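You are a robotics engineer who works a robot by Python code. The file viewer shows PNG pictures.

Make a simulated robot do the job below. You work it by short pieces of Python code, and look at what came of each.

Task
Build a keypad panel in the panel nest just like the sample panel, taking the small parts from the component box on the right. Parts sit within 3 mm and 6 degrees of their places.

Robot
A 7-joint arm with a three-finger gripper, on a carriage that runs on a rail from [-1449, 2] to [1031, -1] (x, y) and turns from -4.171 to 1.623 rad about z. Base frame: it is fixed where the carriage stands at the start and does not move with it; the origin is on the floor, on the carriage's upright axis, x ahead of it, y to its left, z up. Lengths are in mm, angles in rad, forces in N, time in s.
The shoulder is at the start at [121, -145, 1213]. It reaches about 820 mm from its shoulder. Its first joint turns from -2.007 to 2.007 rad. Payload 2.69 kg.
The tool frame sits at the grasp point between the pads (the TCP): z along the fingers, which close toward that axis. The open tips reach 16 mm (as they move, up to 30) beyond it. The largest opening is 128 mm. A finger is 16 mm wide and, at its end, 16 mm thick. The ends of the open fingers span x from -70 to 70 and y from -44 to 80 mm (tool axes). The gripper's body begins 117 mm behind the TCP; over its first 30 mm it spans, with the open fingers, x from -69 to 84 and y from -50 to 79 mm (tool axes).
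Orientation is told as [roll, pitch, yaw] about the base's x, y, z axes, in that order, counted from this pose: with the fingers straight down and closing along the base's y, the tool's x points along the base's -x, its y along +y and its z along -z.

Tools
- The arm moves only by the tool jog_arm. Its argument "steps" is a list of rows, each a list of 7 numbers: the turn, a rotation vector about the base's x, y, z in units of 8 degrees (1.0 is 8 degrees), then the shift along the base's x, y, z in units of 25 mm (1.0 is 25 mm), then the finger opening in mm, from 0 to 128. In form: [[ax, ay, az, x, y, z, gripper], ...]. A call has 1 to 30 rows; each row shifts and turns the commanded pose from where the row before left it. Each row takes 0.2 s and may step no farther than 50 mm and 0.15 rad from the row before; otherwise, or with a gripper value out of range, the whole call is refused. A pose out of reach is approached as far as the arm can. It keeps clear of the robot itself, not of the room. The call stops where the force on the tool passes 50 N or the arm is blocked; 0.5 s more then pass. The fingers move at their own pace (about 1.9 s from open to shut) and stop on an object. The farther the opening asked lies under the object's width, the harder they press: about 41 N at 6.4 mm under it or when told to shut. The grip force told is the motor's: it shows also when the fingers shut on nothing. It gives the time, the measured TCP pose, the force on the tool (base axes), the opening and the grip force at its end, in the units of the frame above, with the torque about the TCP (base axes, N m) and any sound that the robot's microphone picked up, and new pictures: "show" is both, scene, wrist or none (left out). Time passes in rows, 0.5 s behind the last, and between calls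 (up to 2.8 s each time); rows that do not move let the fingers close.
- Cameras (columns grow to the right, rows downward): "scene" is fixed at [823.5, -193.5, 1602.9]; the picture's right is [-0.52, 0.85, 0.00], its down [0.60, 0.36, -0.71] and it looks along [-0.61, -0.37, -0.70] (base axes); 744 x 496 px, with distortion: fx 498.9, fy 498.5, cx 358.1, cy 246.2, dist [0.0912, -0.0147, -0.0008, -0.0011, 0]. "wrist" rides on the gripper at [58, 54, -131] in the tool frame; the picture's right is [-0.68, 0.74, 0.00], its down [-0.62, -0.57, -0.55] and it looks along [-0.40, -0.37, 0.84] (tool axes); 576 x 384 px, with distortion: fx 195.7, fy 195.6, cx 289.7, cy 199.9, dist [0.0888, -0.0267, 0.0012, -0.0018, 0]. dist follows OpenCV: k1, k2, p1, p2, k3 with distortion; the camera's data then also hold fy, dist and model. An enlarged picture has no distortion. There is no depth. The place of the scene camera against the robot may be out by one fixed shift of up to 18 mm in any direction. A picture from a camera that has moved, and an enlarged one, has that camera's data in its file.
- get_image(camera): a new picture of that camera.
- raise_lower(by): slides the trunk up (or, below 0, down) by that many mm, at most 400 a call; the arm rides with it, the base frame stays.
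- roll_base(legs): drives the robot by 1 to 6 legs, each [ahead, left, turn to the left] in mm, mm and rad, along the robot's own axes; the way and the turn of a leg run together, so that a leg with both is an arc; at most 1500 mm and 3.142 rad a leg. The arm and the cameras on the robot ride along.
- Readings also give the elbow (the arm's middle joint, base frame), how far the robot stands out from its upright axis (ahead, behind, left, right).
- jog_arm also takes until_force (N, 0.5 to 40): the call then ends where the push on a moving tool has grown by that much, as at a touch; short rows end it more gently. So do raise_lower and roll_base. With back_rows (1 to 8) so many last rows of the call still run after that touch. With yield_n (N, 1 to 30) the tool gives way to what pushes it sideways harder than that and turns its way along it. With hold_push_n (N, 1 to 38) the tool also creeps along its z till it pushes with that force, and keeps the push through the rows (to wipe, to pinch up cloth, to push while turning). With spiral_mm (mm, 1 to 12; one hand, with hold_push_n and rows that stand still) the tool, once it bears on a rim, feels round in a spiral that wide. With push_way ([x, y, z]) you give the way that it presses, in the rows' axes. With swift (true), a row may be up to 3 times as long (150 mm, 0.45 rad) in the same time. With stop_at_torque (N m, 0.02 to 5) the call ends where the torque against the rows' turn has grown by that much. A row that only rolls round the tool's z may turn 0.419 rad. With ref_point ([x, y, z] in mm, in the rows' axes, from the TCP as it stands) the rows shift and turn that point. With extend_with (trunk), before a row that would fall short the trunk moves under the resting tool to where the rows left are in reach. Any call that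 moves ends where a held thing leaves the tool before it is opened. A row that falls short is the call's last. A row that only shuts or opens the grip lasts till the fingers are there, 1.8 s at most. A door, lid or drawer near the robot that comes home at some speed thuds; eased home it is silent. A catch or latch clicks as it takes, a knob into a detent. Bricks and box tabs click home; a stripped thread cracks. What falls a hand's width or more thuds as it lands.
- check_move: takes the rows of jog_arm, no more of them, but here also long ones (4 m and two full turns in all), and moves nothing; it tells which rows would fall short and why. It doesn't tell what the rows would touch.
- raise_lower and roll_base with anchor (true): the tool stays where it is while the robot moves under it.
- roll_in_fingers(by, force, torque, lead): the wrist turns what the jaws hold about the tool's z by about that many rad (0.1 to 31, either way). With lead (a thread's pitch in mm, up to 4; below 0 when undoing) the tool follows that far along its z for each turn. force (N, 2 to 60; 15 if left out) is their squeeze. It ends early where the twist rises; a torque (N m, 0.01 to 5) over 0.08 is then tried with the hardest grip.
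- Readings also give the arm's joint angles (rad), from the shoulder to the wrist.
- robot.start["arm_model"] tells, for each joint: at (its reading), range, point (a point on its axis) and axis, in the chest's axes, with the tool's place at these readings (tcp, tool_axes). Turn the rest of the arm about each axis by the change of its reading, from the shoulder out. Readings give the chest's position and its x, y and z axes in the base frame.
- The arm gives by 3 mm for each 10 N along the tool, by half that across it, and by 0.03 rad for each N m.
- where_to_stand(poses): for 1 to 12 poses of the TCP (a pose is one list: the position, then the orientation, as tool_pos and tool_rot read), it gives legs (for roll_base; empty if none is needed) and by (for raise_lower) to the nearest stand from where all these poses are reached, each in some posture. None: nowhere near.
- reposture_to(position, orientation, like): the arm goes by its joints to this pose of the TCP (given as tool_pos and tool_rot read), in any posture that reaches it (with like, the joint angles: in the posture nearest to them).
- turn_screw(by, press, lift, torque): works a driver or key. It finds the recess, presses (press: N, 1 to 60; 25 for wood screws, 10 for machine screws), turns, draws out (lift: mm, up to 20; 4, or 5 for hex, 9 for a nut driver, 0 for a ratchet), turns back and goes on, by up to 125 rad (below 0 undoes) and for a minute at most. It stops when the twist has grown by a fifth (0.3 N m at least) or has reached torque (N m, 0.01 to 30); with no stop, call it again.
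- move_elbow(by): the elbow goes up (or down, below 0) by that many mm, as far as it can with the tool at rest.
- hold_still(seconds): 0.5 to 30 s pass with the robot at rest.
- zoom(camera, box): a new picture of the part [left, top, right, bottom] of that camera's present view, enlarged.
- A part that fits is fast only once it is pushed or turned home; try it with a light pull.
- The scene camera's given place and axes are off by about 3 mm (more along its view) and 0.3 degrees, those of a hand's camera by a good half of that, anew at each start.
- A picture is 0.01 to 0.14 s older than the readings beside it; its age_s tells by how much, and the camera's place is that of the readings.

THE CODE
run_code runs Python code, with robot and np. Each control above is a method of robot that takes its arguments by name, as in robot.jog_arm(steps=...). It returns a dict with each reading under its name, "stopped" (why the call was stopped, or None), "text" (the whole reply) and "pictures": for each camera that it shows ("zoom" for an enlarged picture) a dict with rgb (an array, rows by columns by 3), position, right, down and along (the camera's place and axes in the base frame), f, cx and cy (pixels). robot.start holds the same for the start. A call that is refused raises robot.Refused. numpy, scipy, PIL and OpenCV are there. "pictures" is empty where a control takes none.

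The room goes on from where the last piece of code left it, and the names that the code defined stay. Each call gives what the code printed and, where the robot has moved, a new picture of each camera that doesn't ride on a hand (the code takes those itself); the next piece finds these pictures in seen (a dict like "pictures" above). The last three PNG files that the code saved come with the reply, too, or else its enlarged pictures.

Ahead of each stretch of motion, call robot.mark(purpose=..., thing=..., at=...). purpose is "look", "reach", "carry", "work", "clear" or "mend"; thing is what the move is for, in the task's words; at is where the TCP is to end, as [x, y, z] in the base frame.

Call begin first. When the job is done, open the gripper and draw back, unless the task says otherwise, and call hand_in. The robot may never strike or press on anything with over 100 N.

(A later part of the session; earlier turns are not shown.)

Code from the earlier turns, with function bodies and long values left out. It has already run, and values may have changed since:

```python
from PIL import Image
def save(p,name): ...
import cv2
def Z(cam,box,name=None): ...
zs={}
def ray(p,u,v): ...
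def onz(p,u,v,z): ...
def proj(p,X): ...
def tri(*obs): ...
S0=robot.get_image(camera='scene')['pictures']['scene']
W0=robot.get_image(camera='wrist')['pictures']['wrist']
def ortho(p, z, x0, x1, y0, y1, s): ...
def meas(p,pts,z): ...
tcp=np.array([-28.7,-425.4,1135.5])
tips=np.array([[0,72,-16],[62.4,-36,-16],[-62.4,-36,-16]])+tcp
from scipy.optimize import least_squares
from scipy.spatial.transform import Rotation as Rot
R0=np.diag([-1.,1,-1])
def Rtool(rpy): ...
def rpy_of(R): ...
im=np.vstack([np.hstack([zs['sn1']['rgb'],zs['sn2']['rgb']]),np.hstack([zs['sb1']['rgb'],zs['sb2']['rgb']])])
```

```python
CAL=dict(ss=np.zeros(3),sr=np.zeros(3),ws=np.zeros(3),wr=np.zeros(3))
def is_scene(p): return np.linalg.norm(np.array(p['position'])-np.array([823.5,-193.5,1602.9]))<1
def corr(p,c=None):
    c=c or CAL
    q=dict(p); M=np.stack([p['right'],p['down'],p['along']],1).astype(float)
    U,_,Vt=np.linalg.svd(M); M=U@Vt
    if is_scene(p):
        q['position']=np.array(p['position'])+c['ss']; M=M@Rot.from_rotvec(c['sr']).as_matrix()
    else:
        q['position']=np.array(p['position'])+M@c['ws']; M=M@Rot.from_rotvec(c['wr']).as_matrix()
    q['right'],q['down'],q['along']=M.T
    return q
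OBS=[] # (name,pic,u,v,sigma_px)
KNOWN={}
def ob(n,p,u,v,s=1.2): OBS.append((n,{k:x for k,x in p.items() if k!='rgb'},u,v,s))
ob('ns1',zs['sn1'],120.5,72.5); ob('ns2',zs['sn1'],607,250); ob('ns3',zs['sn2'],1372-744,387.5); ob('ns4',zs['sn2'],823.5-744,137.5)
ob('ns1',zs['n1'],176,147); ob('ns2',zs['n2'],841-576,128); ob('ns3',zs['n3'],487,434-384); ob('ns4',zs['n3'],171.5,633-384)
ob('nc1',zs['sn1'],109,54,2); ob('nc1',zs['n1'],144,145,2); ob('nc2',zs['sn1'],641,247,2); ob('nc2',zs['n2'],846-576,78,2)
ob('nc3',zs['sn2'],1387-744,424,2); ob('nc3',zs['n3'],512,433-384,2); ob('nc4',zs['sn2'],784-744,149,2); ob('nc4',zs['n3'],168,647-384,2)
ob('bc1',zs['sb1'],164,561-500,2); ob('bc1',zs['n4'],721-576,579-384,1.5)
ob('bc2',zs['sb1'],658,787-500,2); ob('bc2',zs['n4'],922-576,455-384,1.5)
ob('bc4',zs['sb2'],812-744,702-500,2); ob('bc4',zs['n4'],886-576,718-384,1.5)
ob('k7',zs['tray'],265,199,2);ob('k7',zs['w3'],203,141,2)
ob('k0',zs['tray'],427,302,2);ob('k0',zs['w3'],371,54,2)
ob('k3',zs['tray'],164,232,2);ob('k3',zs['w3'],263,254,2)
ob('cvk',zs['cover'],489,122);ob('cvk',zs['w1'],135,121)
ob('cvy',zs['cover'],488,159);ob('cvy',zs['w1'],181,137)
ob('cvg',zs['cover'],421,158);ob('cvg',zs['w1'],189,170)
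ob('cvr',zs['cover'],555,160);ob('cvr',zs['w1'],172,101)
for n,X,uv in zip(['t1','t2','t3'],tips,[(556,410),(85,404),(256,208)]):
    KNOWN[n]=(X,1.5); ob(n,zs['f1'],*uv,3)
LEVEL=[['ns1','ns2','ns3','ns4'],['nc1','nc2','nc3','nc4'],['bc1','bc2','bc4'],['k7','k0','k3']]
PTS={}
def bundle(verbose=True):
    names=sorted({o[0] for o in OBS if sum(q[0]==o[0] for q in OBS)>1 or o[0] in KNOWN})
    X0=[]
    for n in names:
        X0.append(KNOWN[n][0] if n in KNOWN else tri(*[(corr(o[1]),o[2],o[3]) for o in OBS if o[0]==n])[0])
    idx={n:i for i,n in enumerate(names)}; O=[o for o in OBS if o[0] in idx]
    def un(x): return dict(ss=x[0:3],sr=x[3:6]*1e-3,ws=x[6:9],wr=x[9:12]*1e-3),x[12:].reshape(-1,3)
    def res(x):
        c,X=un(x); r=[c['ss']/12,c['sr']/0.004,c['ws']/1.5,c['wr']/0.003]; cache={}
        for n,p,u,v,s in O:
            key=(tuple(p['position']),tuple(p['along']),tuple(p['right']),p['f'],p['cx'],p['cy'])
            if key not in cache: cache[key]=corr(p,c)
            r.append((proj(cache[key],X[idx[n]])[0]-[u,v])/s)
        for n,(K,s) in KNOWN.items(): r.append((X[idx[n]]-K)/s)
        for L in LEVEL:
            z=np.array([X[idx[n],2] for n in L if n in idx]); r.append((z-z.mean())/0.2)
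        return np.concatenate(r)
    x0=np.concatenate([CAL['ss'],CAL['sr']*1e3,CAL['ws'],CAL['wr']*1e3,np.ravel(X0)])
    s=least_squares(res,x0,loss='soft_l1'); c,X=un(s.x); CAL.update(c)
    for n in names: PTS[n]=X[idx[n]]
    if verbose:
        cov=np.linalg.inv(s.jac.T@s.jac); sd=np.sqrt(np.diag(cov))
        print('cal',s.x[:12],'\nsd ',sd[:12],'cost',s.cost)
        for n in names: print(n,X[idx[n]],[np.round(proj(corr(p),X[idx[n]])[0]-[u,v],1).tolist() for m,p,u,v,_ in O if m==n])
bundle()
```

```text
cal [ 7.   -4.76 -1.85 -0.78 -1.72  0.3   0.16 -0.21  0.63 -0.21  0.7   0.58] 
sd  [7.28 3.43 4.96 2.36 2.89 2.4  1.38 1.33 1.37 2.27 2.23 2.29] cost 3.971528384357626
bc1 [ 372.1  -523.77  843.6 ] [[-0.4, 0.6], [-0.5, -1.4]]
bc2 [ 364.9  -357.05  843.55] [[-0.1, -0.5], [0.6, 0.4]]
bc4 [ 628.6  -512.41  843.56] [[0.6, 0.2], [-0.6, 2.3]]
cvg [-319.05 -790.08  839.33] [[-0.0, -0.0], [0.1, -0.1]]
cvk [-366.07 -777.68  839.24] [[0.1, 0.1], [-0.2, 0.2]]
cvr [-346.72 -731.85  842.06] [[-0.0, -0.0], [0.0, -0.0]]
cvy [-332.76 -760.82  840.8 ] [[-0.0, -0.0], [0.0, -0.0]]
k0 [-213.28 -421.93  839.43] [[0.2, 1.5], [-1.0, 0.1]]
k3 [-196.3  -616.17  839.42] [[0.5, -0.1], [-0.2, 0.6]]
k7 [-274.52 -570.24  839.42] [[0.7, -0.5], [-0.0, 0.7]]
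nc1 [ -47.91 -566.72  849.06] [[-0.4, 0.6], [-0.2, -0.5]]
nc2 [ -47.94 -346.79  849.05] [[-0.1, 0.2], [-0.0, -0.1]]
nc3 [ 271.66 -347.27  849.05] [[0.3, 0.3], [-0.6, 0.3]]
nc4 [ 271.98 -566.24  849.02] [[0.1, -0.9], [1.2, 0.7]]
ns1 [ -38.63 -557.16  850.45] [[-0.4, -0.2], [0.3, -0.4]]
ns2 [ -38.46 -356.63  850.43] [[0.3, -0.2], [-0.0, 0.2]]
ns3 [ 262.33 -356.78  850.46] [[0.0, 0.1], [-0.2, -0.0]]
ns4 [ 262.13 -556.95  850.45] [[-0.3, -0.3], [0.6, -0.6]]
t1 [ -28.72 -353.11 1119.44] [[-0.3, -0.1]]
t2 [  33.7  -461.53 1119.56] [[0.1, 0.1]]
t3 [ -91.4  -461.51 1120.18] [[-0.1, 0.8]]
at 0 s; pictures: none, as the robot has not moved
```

```python
AM=robot.start['arm_model']
Q0=np.array(AM['at']); QR=np.array(AM['range']); AP=np.array(AM['point']); AX=np.array(AM['axis']); AX/=np.linalg.norm(AX,axis=1)[:,None]
T0=np.array(AM['tcp']); TR0=np.array(AM['tool_axes']).T
def rod(a,t):
    K=np.array([[0,-a[2],a[1]],[a[2],0,-a[0]],[-a[1],a[0],0]]); return np.eye(3)+np.sin(t)*K+(1-np.cos(t))*K@K
def Rz(t): return rod(np.array([0,0,1.]),t)
def fk(q,st=(0,0,1233.2),full=False):
    # st: carriage x, heading, chest z
    R=Rz(st[1]); t=np.array([st[0],0,st[2]],float); P=[];A=[]
    for i in range(7):
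        P.append(R@AP[i]+t); A.append(R@AX[i])
        Ri=rod(AX[i],q[i]-Q0[i]); t=t+R@(AP[i]-Ri@AP[i]); R=R@Ri
    if full: return R@T0+t,R@TR0,np.array(P),np.array(A)
    return R@T0+t,R@TR0
def ik(pos,R,st,q0,it=150):
    q=np.array(q0,float)
    for k in range(it):
        p,Rt,P,A=fk(q,st,True)
        e=np.concatenate([(pos-p)/300,Rot.from_matrix(R@Rt.T).as_rotvec()])
        if np.linalg.norm(e)<3e-4: break
        J=np.vstack([np.cross(A,p-P).T/300,A.T])
        for _ in range(3):
            dq=J.T@np.linalg.solve(J@J.T+1e-3*np.eye(6),e)
            bad=((q<=QR[:,0]+1e-6)&(dq<0))|((q>=QR[:,1]-1e-6)&(dq>0))
            if not bad.any(): break
            J[:,bad]=0
        m=np.abs(dq).max(); 
        if m>0.25: dq*=0.25/m
        q=np.clip(q+dq,QR[:,0],QR[:,1])
    p,Rt=fk(q,st)
    return q,np.linalg.norm(p-pos),np.linalg.norm(Rot.from_matrix(R@Rt.T).as_rotvec())
from scipy.optimize import minimize
def maxreach(lean,head,z=850):
    best=None
    d=np.array([0,-np.sin(lean),-np.cos(lean)])
    for s in range(6):
        x0=np.concatenate([Q0+np.random.randn(7)*0.3*(s>0),[1.1]])
        f=lambda x: fk(x[:7],(0,head,x[7]*1000))
        r=minimize(lambda x:f(x)[0][1]/1000,x0,bounds=[tuple(b) for b in QR]+[(0.4,1.37)],constraints=[dict(type='eq',fun=lambda x:np.r_[(f(x)[1][:,2]-d)[:2],(f(x)[0][2]-z)/1000])],method='SLSQP')
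        if r.success and f(r.x)[1][2,2]<0 and (best is None or r.fun<best.fun): best=r
    return f(best.x)[0],best.x
for head in [0,-0.8,-1.57]:
    for lean in [0,5,10,15,20]:
        print(head,lean,*maxreach(np.radians(lean),head))
```

```text
0 0 [  60.   -682.08  850.  ] [ 1.57  0.    1.45  0.27 -0.52  1.71 -2.58  1.13]
0 5 [  60.51 -706.48  850.  ] [ 1.57 -0.    1.45  0.27 -0.47  1.59 -2.38  1.13]
0 10 [  59.91 -730.7   850.  ] [ 1.57 -0.    1.45  0.27 -0.43  1.48 -2.39  1.13]
0 15 [  60.08 -754.54  850.  ] [ 1.57  0.    1.45  0.27 -0.39  1.37 -2.39  1.12]
0 20 [  60.22 -777.83  850.  ] [ 1.57  0.    1.45  0.27 -0.35  1.26 -2.39  1.11]
-0.8 0 [  42.21 -725.12  850.  ] [ 0.77  0.    1.45  0.27 -0.52  1.71 -2.45  1.13]
-0.8 5 [  41.57 -749.52  850.  ] [ 0.77 -0.    1.45  0.27 -0.47  1.59 -2.39  1.13]
-0.8 10 [  41.87 -773.74  850.  ] [ 0.77  0.    1.45  0.27 -0.43  1.48 -2.5   1.13]
-0.8 15 [  41.83 -797.58  850.  ] [ 0.77  0.    1.45  0.27 -0.39  1.37 -2.39  1.12]
-0.8 20 [  41.93 -820.88  850.  ] [ 0.77  0.    1.45  0.27 -0.35  1.26 -2.39  1.11]
-1.57 0 [  -0.01 -742.08  850.  ] [ 0.    0.    1.45  0.27 -0.52  1.71 -2.49  1.13]
-1.57 5 [   0.11 -766.48  850.  ] [ 0.    0.    1.45  0.27 -0.47  1.59 -2.4   1.13]
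-1.57 10 [  -0.14 -790.7   850.  ] [ 0.    0.    1.45  0.27 -0.43  1.48 -2.39  1.13]
-1.57 15 [  -0.3  -814.54  850.  ] [ 0.   -0.    1.45  0.27 -0.39  1.37 -2.6   1.12]
-1.57 20 [   0.14 -837.83  850.  ] [ 0.   -0.    1.45  0.27 -0.35  1.26 -2.51  1.11]
at 0 s; pictures: none, as the robot has not moved
```

```python
import time
def rect(cam,c,w,h,s,ex=(-1,0,0),ey=(0,1,0),base=None,tiles=None,grid=10,label=True):
    """rectified view of the plane through c (ex: picture right, ey: picture down), w x h mm, s px/mm; takes fresh enlarged pictures"""
    c=np.array(c,float);ex=np.array(ex,float);ey=np.array(ey,float)
    a=(np.arange(int(w*s))+0.5)/s-w/2; b=(np.arange(int(h*s))+0.5)/s-h/2
    A,B=np.meshgrid(a,b); X=c+A.reshape(-1,1)*ex+B.reshape(-1,1)*ey
    if tiles is None: tiles=get_tiles(cam,X[::max(1,len(X)//4000)],base)
    out=np.zeros((len(X),3),np.uint8); best=np.zeros(len(X))
    for t in tiles:
        q=corr(t); uv=proj(q,X); H,W=t['rgb'].shape[:2]
        m=np.minimum(np.minimum(uv[:,0],W-1-uv[:,0]),np.minimum(uv[:,1],H-1-uv[:,1])); m[((X-q['position'])@q['along'])<=0]=-1
        sel=m>best
        if not sel.any(): continue
        u=uv.astype(np.float32); im=cv2.remap(t['rgb'],u[:,0].reshape(A.shape),u[:,1].reshape(A.shape),cv2.INTER_CUBIC).reshape(-1,3)
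        out[sel]=im[sel]; best[sel]=m[sel]
    return dict(rgb=out.reshape(A.shape+(3,)),c=c,ex=ex,ey=ey,w=w,h=h,s=s,tiles=tiles)
def get_tiles(cam,X,base=None,maxn=12):
    base=base or robot.get_image(camera=cam)['pictures'][cam]
    H,W=base['rgb'].shape[:2]; q=corr(base); X=np.atleast_2d(X)
    Xc=X-q['position']; ok=(Xc@q['along'])>0.4*np.linalg.norm(Xc,axis=1)
    uv=proj(q,X[ok]); uv=uv[(uv[:,0]>=0)&(uv[:,0]<=W)&(uv[:,1]>=0)&(uv[:,1]<=H)]
    if len(uv)==0: return []
    lo=uv.min(0)-2; hi=uv.max(0)+2
    for zf in [6,5,4,3,2.5,2]:
        tw,th=W/zf,H/zf; nx=max(1,int(np.ceil((hi[0]-lo[0]-tw)/(tw*0.85)))+1); ny=max(1,int(np.ceil((hi[1]-lo[1]-th)/(th*0.85)))+1)
        boxes=[]
        for cx in (np.linspace(lo[0]+tw/2,hi[0]-tw/2,nx) if nx>1 else [(lo[0]+hi[0])/2]):
            for cy in (np.linspace(lo[1]+th/2,hi[1]-th/2,ny) if ny>1 else [(lo[1]+hi[1])/2]):
                l=np.clip(cx-tw/2,0,W-tw);t=np.clip(cy-th/2,0,H-th)
                if ((uv[:,0]>l)&(uv[:,0]<l+tw)&(uv[:,1]>t)&(uv[:,1]<t+th)).any(): boxes.append([l,t,l+tw,t+th])
        if len(boxes)<=maxn: break
    return [Z(cam,b) for b in boxes]
def r2w(r,u,v): return r['c']+((u+0.5)/r['s']-r['w']/2)*r['ex']+((v+0.5)/r['s']-r['h']/2)*r['ey']
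def w2r(r,X):
    X=np.atleast_2d(X)-r['c']; return np.stack([(X@r['ex']+r['w']/2)*r['s']-0.5,(X@r['ey']+r['h']/2)*r['s']-0.5],1)
def gam(im,g): return (255*(im/255.)**g).astype(np.uint8)
t=time.time()
rn=rect('scene',[112,-457,849],340,240,4); print(time.time()-t,len(rn['tiles']))
Image.fromarray(gam(rn['rgb'],0.6)).save('a1.png')
rb=rect('scene',[497,-434,843.6],300,200,4); Image.fromarray(rb['rgb']).save('a2.png')
```

```text
8.129244565963745 4
at 0 s; pictures: a1.png, a2.png
```

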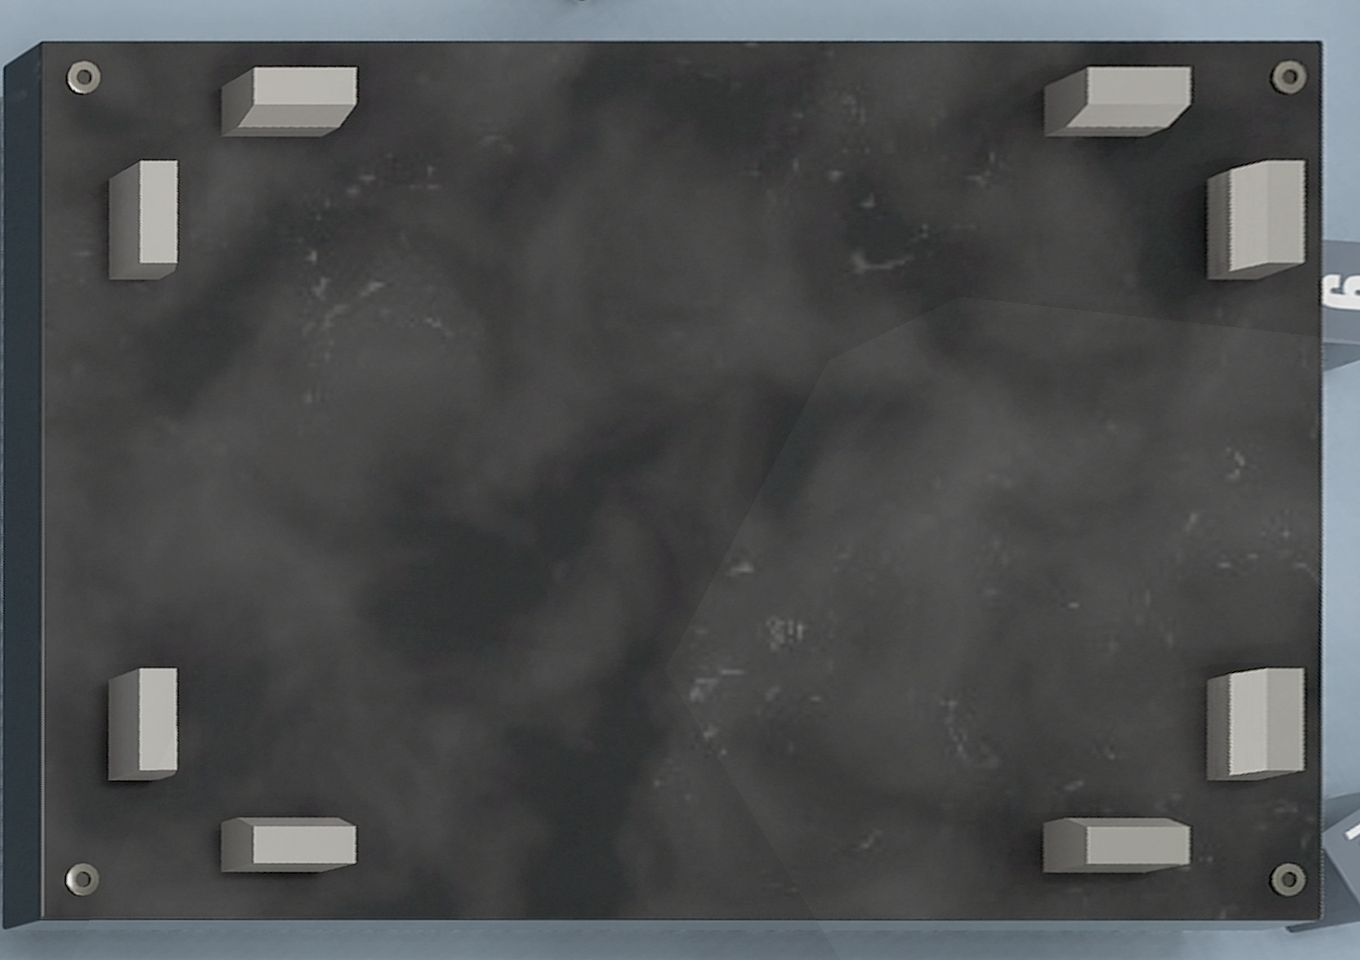

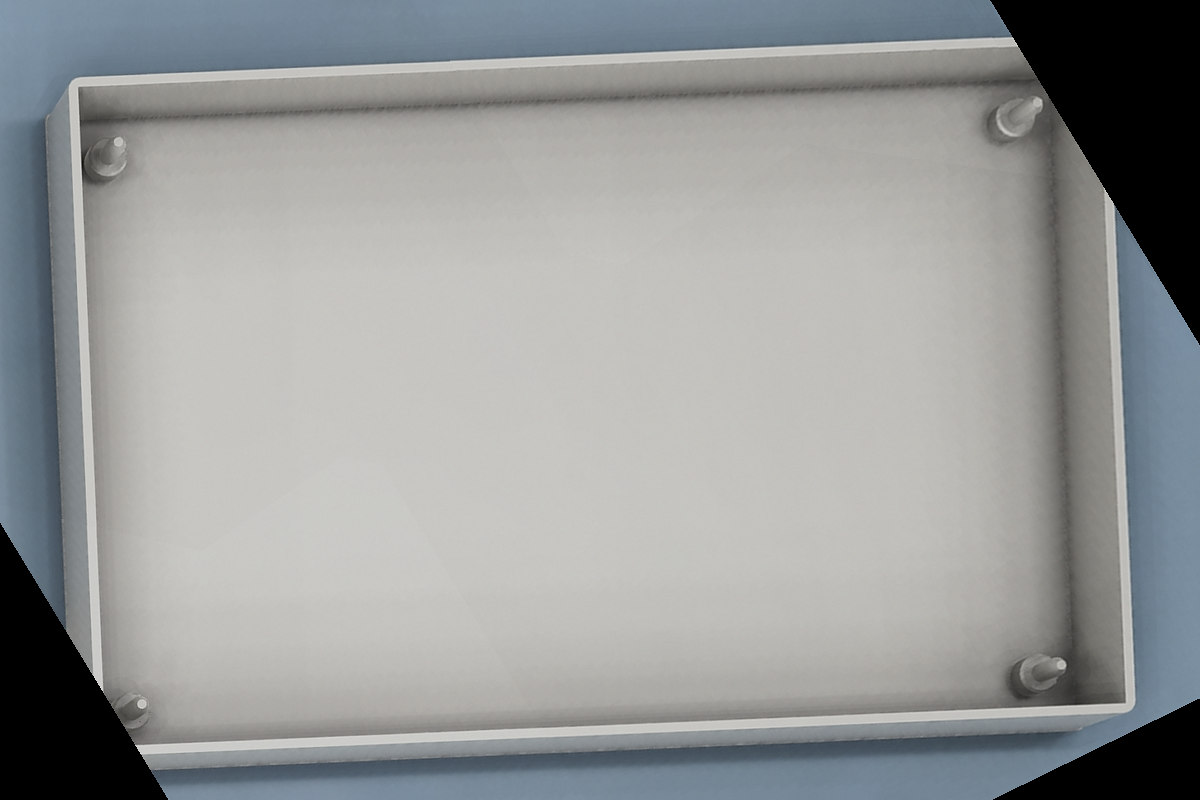

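```python
from scipy.spatial.transform import Slerp
ST=dict(robot.start); LOG=[]
def upd(r):
    for k,v in r.items():
        if k not in('pictures',): ST[k]=v
    LOG.append({k:v for k,v in r.items() if k!='pictures'}); return r
def pos(): return np.array(ST['tool_pos'],float)
def rot(): return Rtool(ST['tool_rot'])
def stand(): return (ST['robot x, y, heading'][0],ST['robot x, y, heading'][2],ST['chest position'][2])
def Ryaw(deg): return Rz(np.radians(deg))@R0
def brief(r):
    print('t',r.get('clock'),'stop',r.get('stopped'),'pos',r.get('tool_pos'),'rot',np.degrees(r.get('tool_rot')).round(2),'F',r.get('force'),'T',r.get('ft_torque'),'w',r.get('width'),'g',r.get('grasp_force'),'\n q',r.get('joint angles'),'base',r.get('robot x, y, heading'),'chest',r.get('chest position')[2])
    known={'stopped','text','pictures','clock','tool_pos','tool_rot','force','ft_torque','width','grasp_force','joint angles','elbow','trunk travel left (down, up)','robot x, y, heading','stands out','chest position','chest axes'}
    ex=[l for l in r['text'].split('\n') if l.split(':')[0] not in known]
    if ex: print(' >>',' | '.join(ex))
def plan(wps,grip,vmax=45,wmax=0.13,blend=40,p0=None,Rs=None,acc=18):
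    """wps: [(pos,R or None)], corners rounded; grip: number or list per waypoint"""
    P=[pos() if p0 is None else np.array(p0,float)]+[np.array(w[0],float) for w in wps]
    Rr=[rot() if Rs is None else Rs]
    for w in wps: Rr.append(Rr[-1] if w[1] is None else w[1])
    G=[grip]*len(wps) if np.isscalar(grip) else list(grip)
    sl=Slerp(np.arange(len(P)),Rot.from_matrix(np.array(Rr))); P=np.array(P); n=len(P)-1
    lin=lambda u: np.array([np.interp(u,np.arange(n+1),P[:,k]) for k in range(3)]).T
    U=np.linspace(0,n,n*400+1); X=lin(U); L=np.linalg.norm(np.diff(P,axis=0),axis=1)
    B=[blend]*(n+1) if np.isscalar(blend) else [0]+list(blend)+[0]
    for i in range(1,n):
        d=min(B[i],L[i-1]*(0.9 if i==1 else 0.5),L[i]*(0.9 if i==n-1 else 0.5))
        if d<1: continue
        u0,u1=i-d/L[i-1],i+d/L[i]; m=(U>u0)&(U<u1); a,b=lin(u0),lin(u1)
        t=np.where(U[m]<i,0.5*(U[m]-u0)/(i-u0),0.5+0.5*(U[m]-i)/(u1-i))[:,None]
        X[m]=(1-t)**2*a+2*t*(1-t)*P[i]+t**2*b
    RR=sl(U); ds=np.linalg.norm(np.diff(X,axis=0),axis=1); da=(RR[1:]*RR[:-1].inv()).magnitude()
    S=np.r_[0,np.cumsum(np.maximum(np.maximum(ds,da*vmax/wmax),1e-9))]; tot=S[-1]
    N=1
    while True:
        w=np.minimum(vmax,np.minimum(acc*(np.arange(N)+0.7),acc*(np.arange(N)[::-1]+0.5)))
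        if w.sum()>=tot: break
        N+=1
    s=np.r_[0,np.cumsum(w)]*tot/w.sum(); u=np.clip(np.interp(s,S,U),0,n)
    Xs=np.array([np.interp(s,S,X[:,k]) for k in range(3)]).T; Rq=sl(u)
    rows=[]
    for i in range(N):
        rv=(Rq[i+1]*Rq[i].inv()).as_rotvec()/np.radians(8)
        rows.append([float(v) for v in np.r_[rv,(Xs[i+1]-Xs[i])/25,G[min(n-1,int(max(0,u[i+1]-1e-6)))]]])
    return rows
def run(rows,**kw):
    for i in range(0,len(rows),30):
        r=upd(robot.jog_arm(steps=rows[i:i+30],**kw))
        if r['stopped']: break
    brief(r); return r
def chk(rows):
    r=robot.check_move(steps=rows[:30]); print(len(rows),'rows:',r['text']); return r
gS=r2w(rb,618,729); print(gS)
rows=plan([(gS+[0,0,150],Ryaw(2.4)),(gS+[0,0,75],None)],60,blend=70)
chk(rows); print(np.array(rows))
```

```text
[ 492.38 -351.62  843.6 ]
16 rows: every row is in reach
[[ 0.    0.    0.01  0.47  0.07 -0.13 60.  ]
 [ 0.    0.    0.02  1.14  0.16 -0.31 60.  ]
 [ 0.    0.    0.02  1.67  0.24 -0.46 60.  ]
 [ 0.    0.    0.02  1.67  0.24 -0.46 60.  ]
 [ 0.    0.    0.02  1.67  0.24 -0.46 60.  ]
 [ 0.    0.    0.02  1.67  0.24 -0.46 60.  ]
 [ 0.    0.    0.02  1.67  0.24 -0.46 60.  ]
 [ 0.    0.    0.02  1.67  0.24 -0.46 60.  ]
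 [ 0.    0.    0.02  1.67  0.24 -0.46 60.  ]
 [ 0.    0.    0.02  1.67  0.24 -0.46 60.  ]
 [ 0.    0.    0.02  1.67  0.24 -0.46 60.  ]
 [ 0.    0.    0.02  1.67  0.24 -0.46 60.  ]
 [ 0.    0.    0.03  1.52  0.22 -0.81 60.  ]
 [ 0.    0.    0.01  0.86  0.12 -1.49 60.  ]
 [ 0.    0.    0.    0.12  0.02 -1.04 60.  ]
 [ 0.    0.    0.    0.    0.   -0.35 60.  ]]
at 0 s; pictures: scene
```

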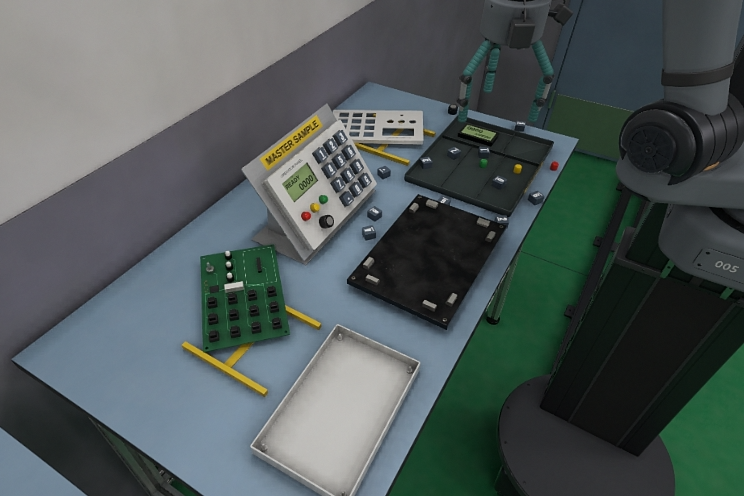

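```python
TS0=[]
for l in np.arange(170,560,105):
    for t in np.arange(75,380,70):
        c=onz(S0,l+62,t+41,830)
        if (-560<c[0]<600 and -980<c[1]<-250): TS0.append(Z('scene',[l,t,l+124,t+82.6]))
TS0.append(Z('scene',[480,110,604,192.6]))
print(len(TS0))
TW0=[]
for l,t in [(0,55),(60,75),(10,110),(60,120),(20,150),(70,160),(130,190),(0,0),(80,0),(160,0),(110,55),(140,90),(210,100),(260,40),(220,165),(270,240),(320,235)]:
    TW0.append(Z('wrist',[l,t,l+96,t+64]))
r1=rect('scene',[-270,-560,839],500,560,2.2,tiles=TS0); Image.fromarray(gam(r1['rgb'],0.8)).save('a1.png')
r2=rect('wrist',[-200,-760,839],500,360,2.6,tiles=TW0); Image.fromarray(r2['rgb']).save('a2.png')
r3=rect('scene',[405,-725,836],330,330,3.2,tiles=TS0); Image.fromarray(gam(r3['rgb'],0.8)).save('a3.png')
```

```text
15
at 0 s; pictures: a1.png, a2.png, a3.png
```

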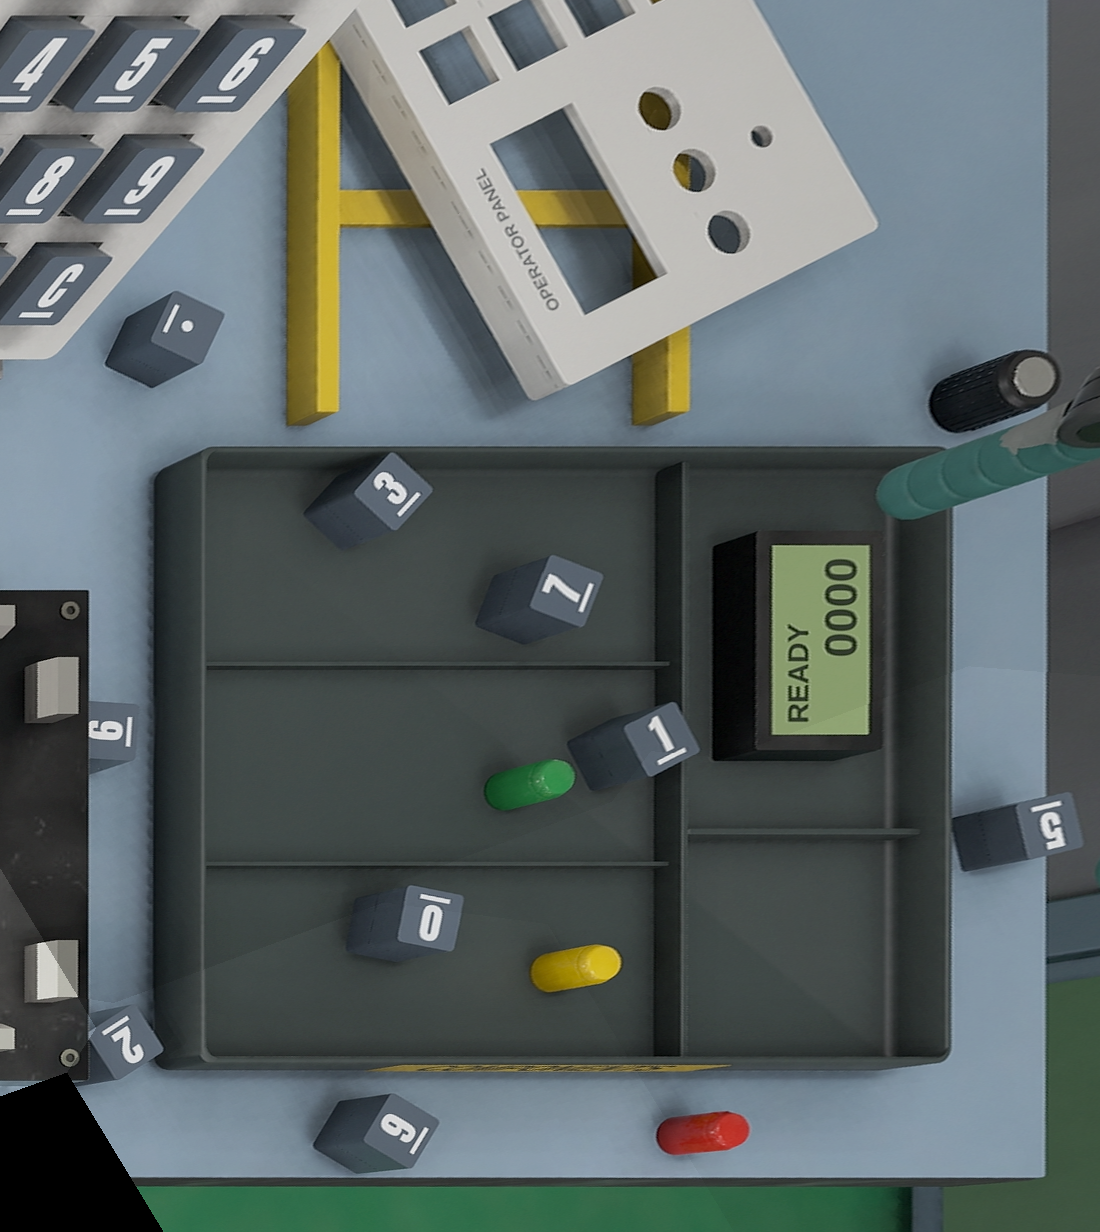

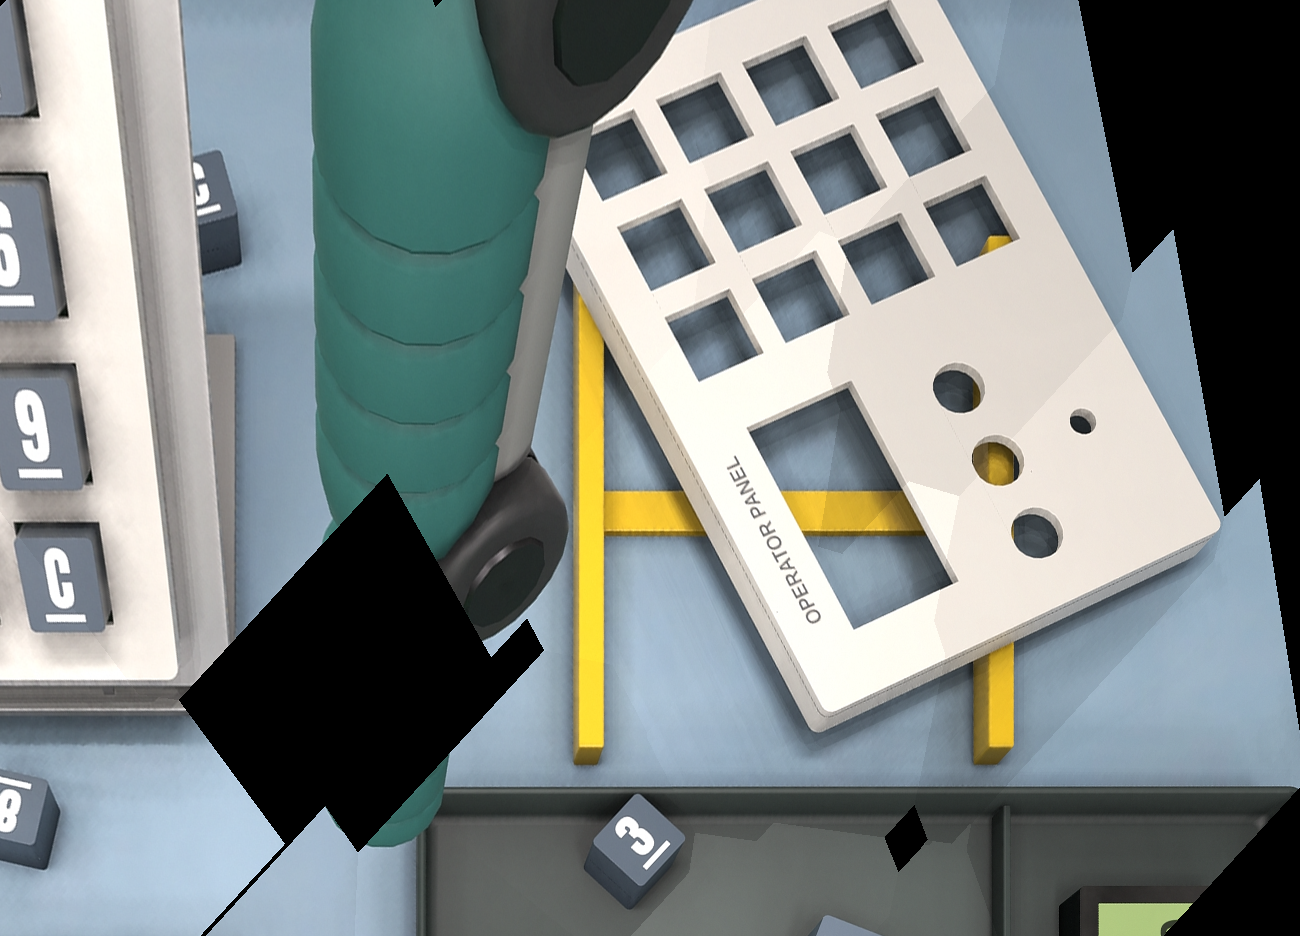

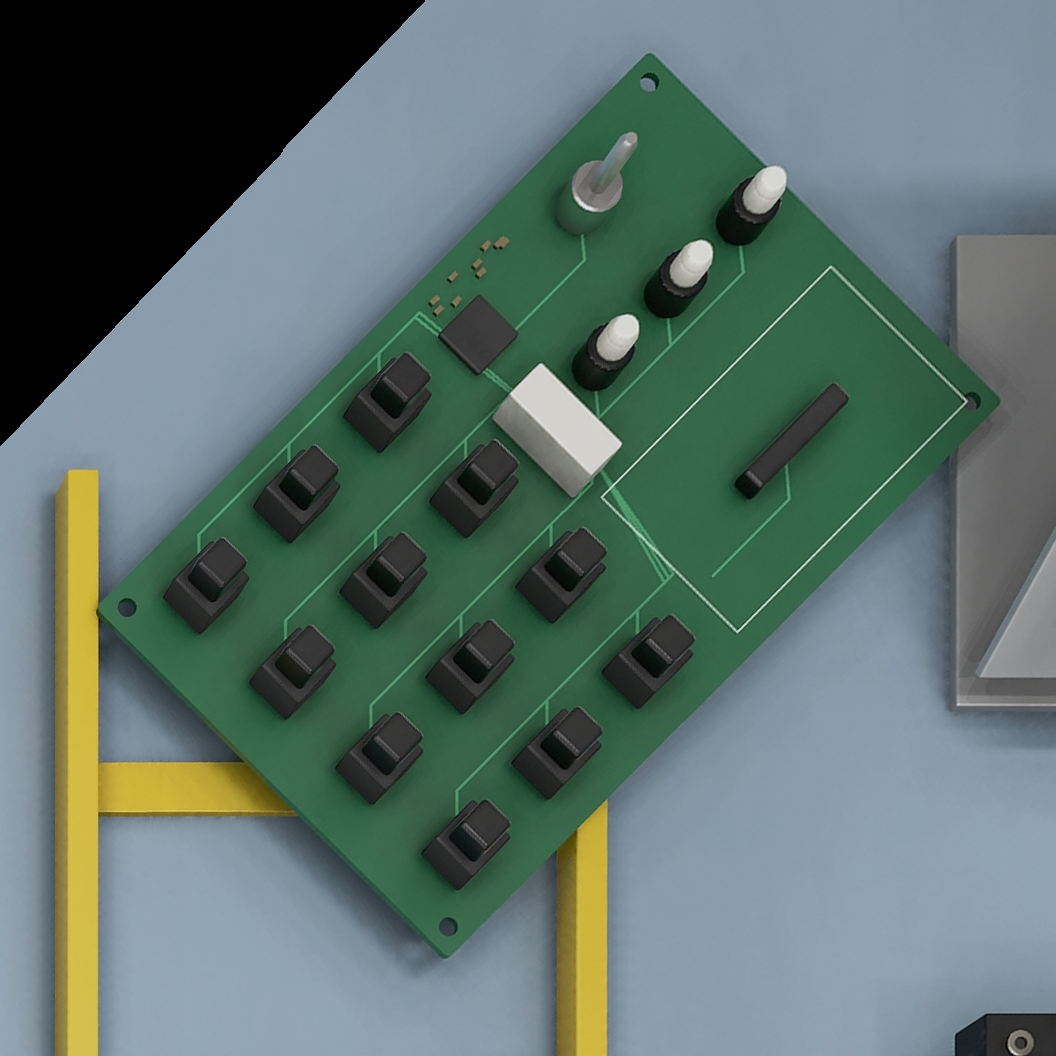

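```python
robot.mark(purpose='reach',thing='base shell of the panel',at=[float(v) for v in gS+[0,0,10]])
rows=plan([(gS+[0,0,150],Ryaw(2.4)),(gS+[0,0,75],None)],50,blend=70)
r=run(rows,show='wrist'); W1=r['pictures']['wrist']
Image.fromarray(W1['rgb']).resize((1152,768),Image.LANCZOS).save('a1.png')
```

```text
t 3.7 stop None pos [495.0, -352.9, 919.4] rot [ 0.17 -0.06  2.29] F [-0.5, 0.2, -0.3] T [0.0, -0.02, -0.02] w 50.4 g 0.0 
 q [0.33, 0.483, 0.951, 1.583, -0.18, 0.707, -1.038] base [-0.8, -2.2, -0.002] chest 1233.2
 >> joints allow a turn about the tool's z of: [4.189, -2.094]
at 4 s; pictures: scene, a1.png
```

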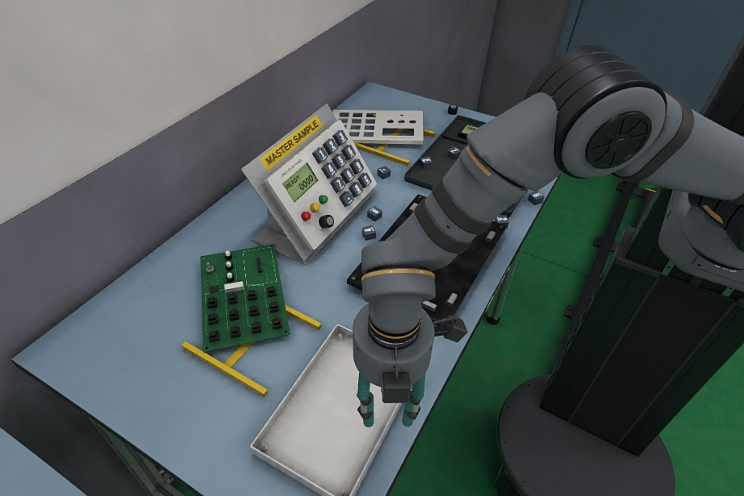

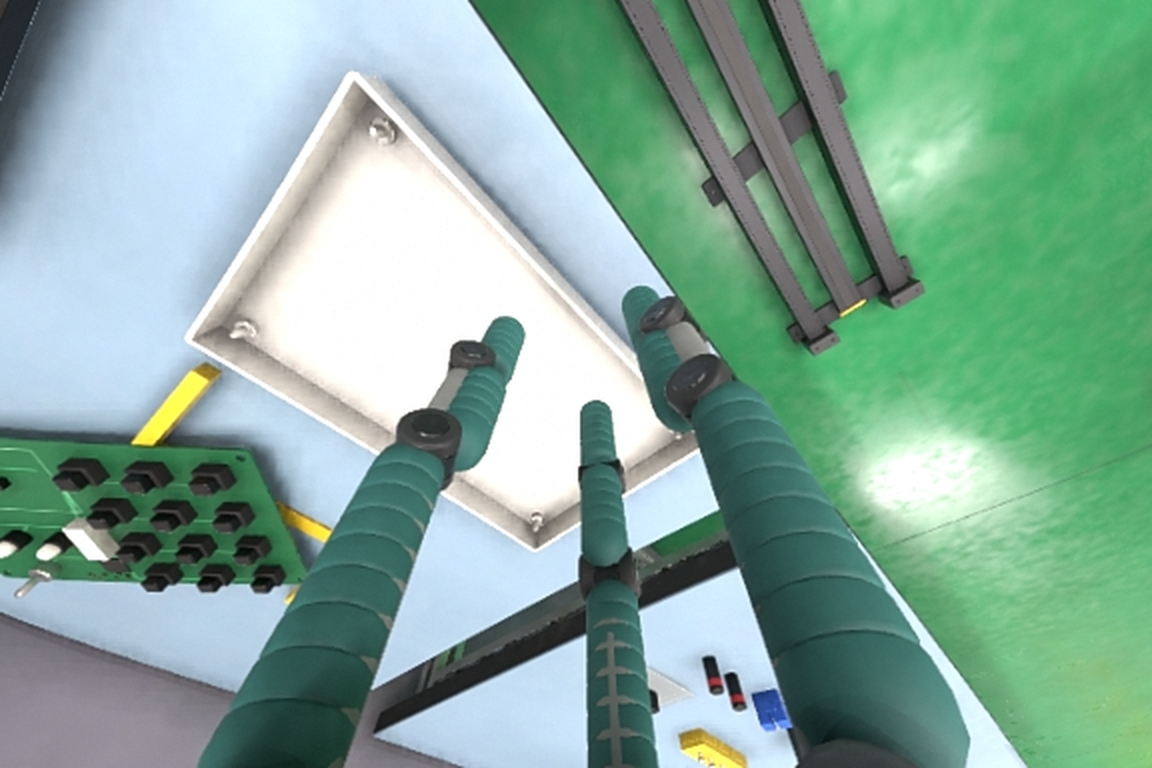

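```python
def camM(p):
    M=np.stack([p['right'],p['down'],p['along']],1).astype(float); U,_,Vt=np.linalg.svd(M); return U@Vt
CR=TR0.T@camM(W0); CT=TR0.T@(W0['position']-(T0+np.array([0.1,-0.1,1233.2])))
U_,_,Vt_=np.linalg.svd(CR); CR=U_@Vt_
print(CT,CR)
def toolpose(p):
    R=camM(p)@CR.T; return p['position']-R@CT,R
P,R=toolpose(W1); print(P,np.degrees(rpy_of(R)))
print('fk',fk(ST['joint angles'],(0,0,1233.2))[0])
TW1=[]
for l,t in [(130,15),(80,130),(220,220),(290,180),(0,205),(70,205),(0,250),(70,250)]:
    TW1.append(Z('wrist',[l,t,l+96,t+64]))
ft=Z('wrist',[225,130,345,210])
im=np.vstack([np.hstack([TW1[0]['rgb'],TW1[1]['rgb']]),np.hstack([TW1[2]['rgb'],ft['rgb']])]); Image.fromarray(im).save('a1.png')
im=np.vstack([np.hstack([TW1[4]['rgb'],TW1[5]['rgb']]),np.hstack([TW1[6]['rgb'],TW1[7]['rgb']])]); Image.fromarray(im).save('a2.png')
fs=Z('scene',[330,360,454,443],'a3.png')
```

```text
[  58.14   53.58 -130.99] [[-0.68 -0.62 -0.4 ]
 [ 0.74 -0.57 -0.37]
 [-0.   -0.55  0.84]]
[ 492.22 -353.19  919.69] [-0.01  0.03  2.34]
fk [ 494.45 -352.69  920.21]
at 4 s; pictures: a1.png, a2.png, a3.png
```

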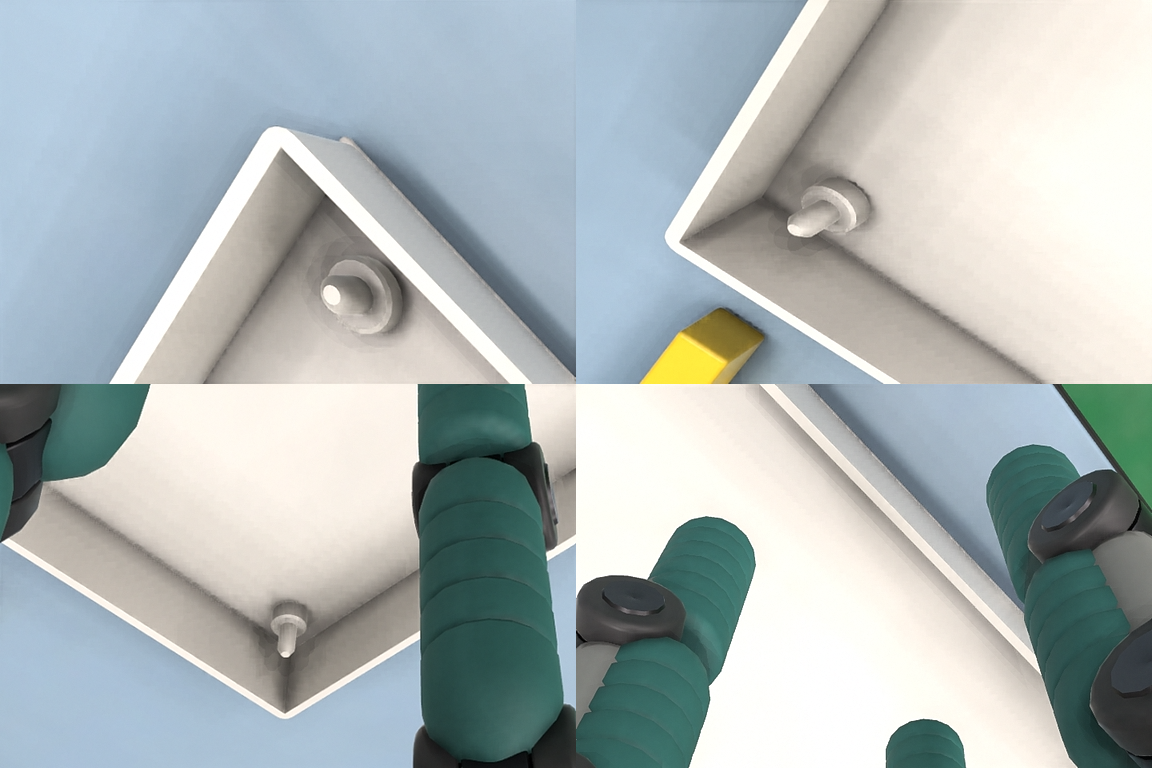

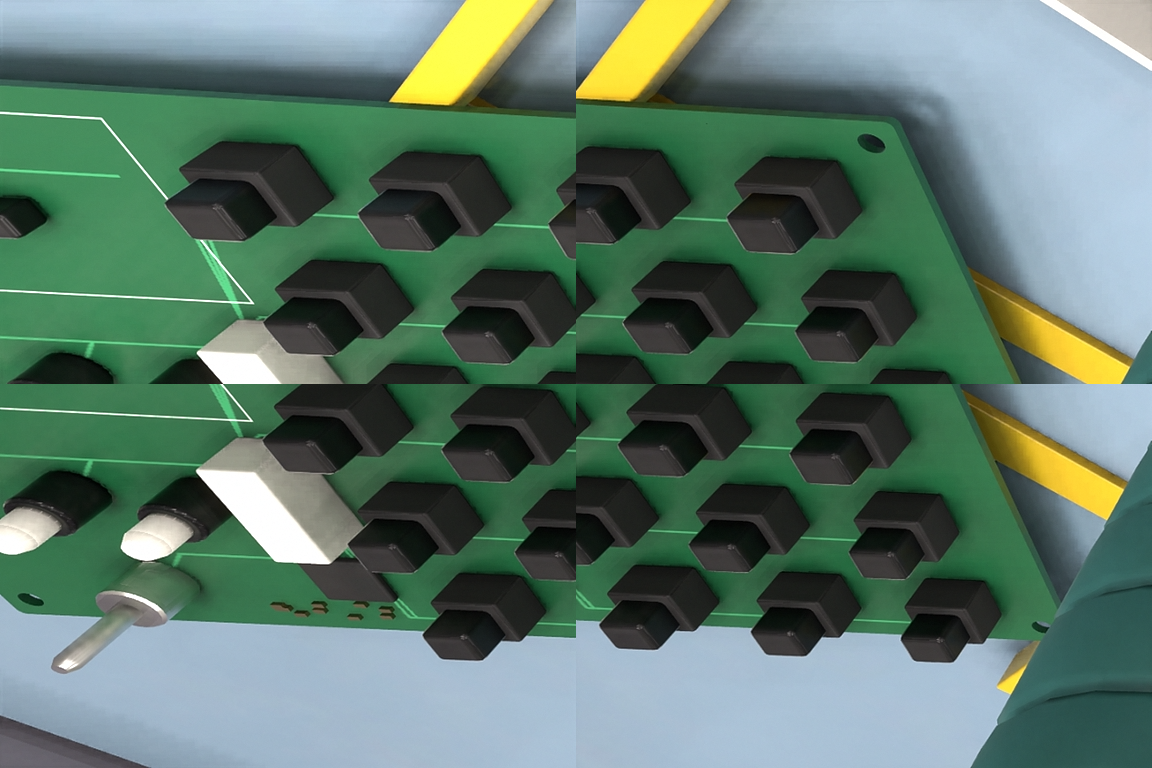

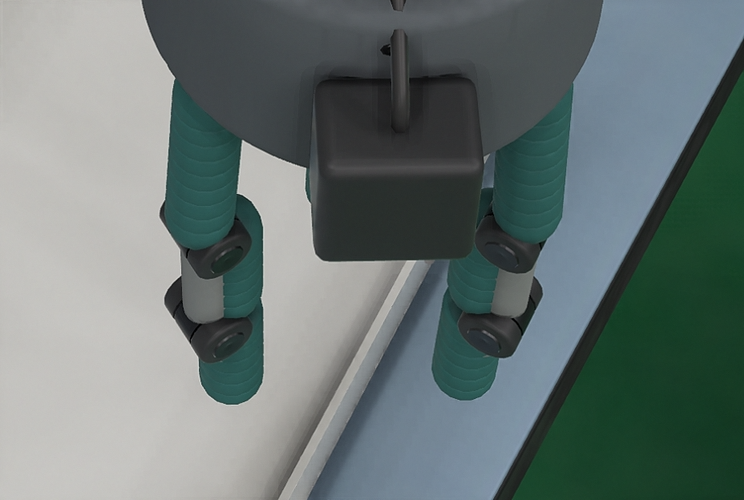

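```python
def sync():
    global CUR,WB
    WB=robot.get_image(camera='wrist')['pictures']['wrist']; CUR=toolpose(WB); return CUR
def pos(): return CUR[0].copy()
def rot(): return CUR[1].copy()
def run(rows,**kw):
    for i in range(0,len(rows),30):
        r=upd(robot.jog_arm(steps=rows[i:i+30],**kw))
        if r['stopped']: break
    brief(r); sync(); print(' true',pos(),np.degrees(rpy_of(rot()))); return r
sync()
def crops(items,name,half=20,k=6,cols=6,g=1.0):
    ims=[]
    for p,u,v in items:
        M=np.array([[k,0,half*k-k*u],[0,k,half*k-k*v]],float)
        im=gam(cv2.warpAffine(p['rgb'],M,(2*half*k,2*half*k),flags=cv2.INTER_CUBIC),g).copy()
        c=half*k
        for a,b in [((c-30,c),(c-6,c)),((c+6,c),(c+30,c)),((c,c-30),(c,c-6)),((c,c+6),(c,c+30))]: cv2.line(im,a,b,(255,0,0),1)
        im[:2]=0; im[:,:2]=0; ims.append(im)
    while len(ims)%cols: ims.append(np.zeros_like(ims[0]))
    Image.fromarray(np.vstack([np.hstack(ims[i:i+cols]) for i in range(0,len(ims),cols)])).save(name)
new=[('pin2',TW1[0],331,294),('pin1',TW1[1],218,229),('pin4',TW1[2],286,268),('pin1',zs['sb1'],179,119),('pin2',zs['sb1'],599,313),('pin4',zs['sb2'],143,192),
('bi2',TW1[0],281,148),('bi1',TW1[1],105,241),('bi4',TW1[2],286,329),('bi1',zs['sb1'],167,67),('bi2',zs['sb1'],653,290),('bi4',zs['sb2'],73,202),
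('ph3',TW1[5],295,143),('ph1',TW1[6],30,215),('ph1',zs['pcb1'],112,107),('ph2',zs['pcb1'],513,38),('ph3',zs['pcb2'],630,222),('ph4',zs['pcb2'],162,316),
('ph4',TW1[7],465,243),('shaft',TW1[6],64,282),('shaft',zs['pcb1'],139,137)]
crops([n[1:] for n in new],'a1.png')
```

```text
at 4 s; pictures: a1.png
```

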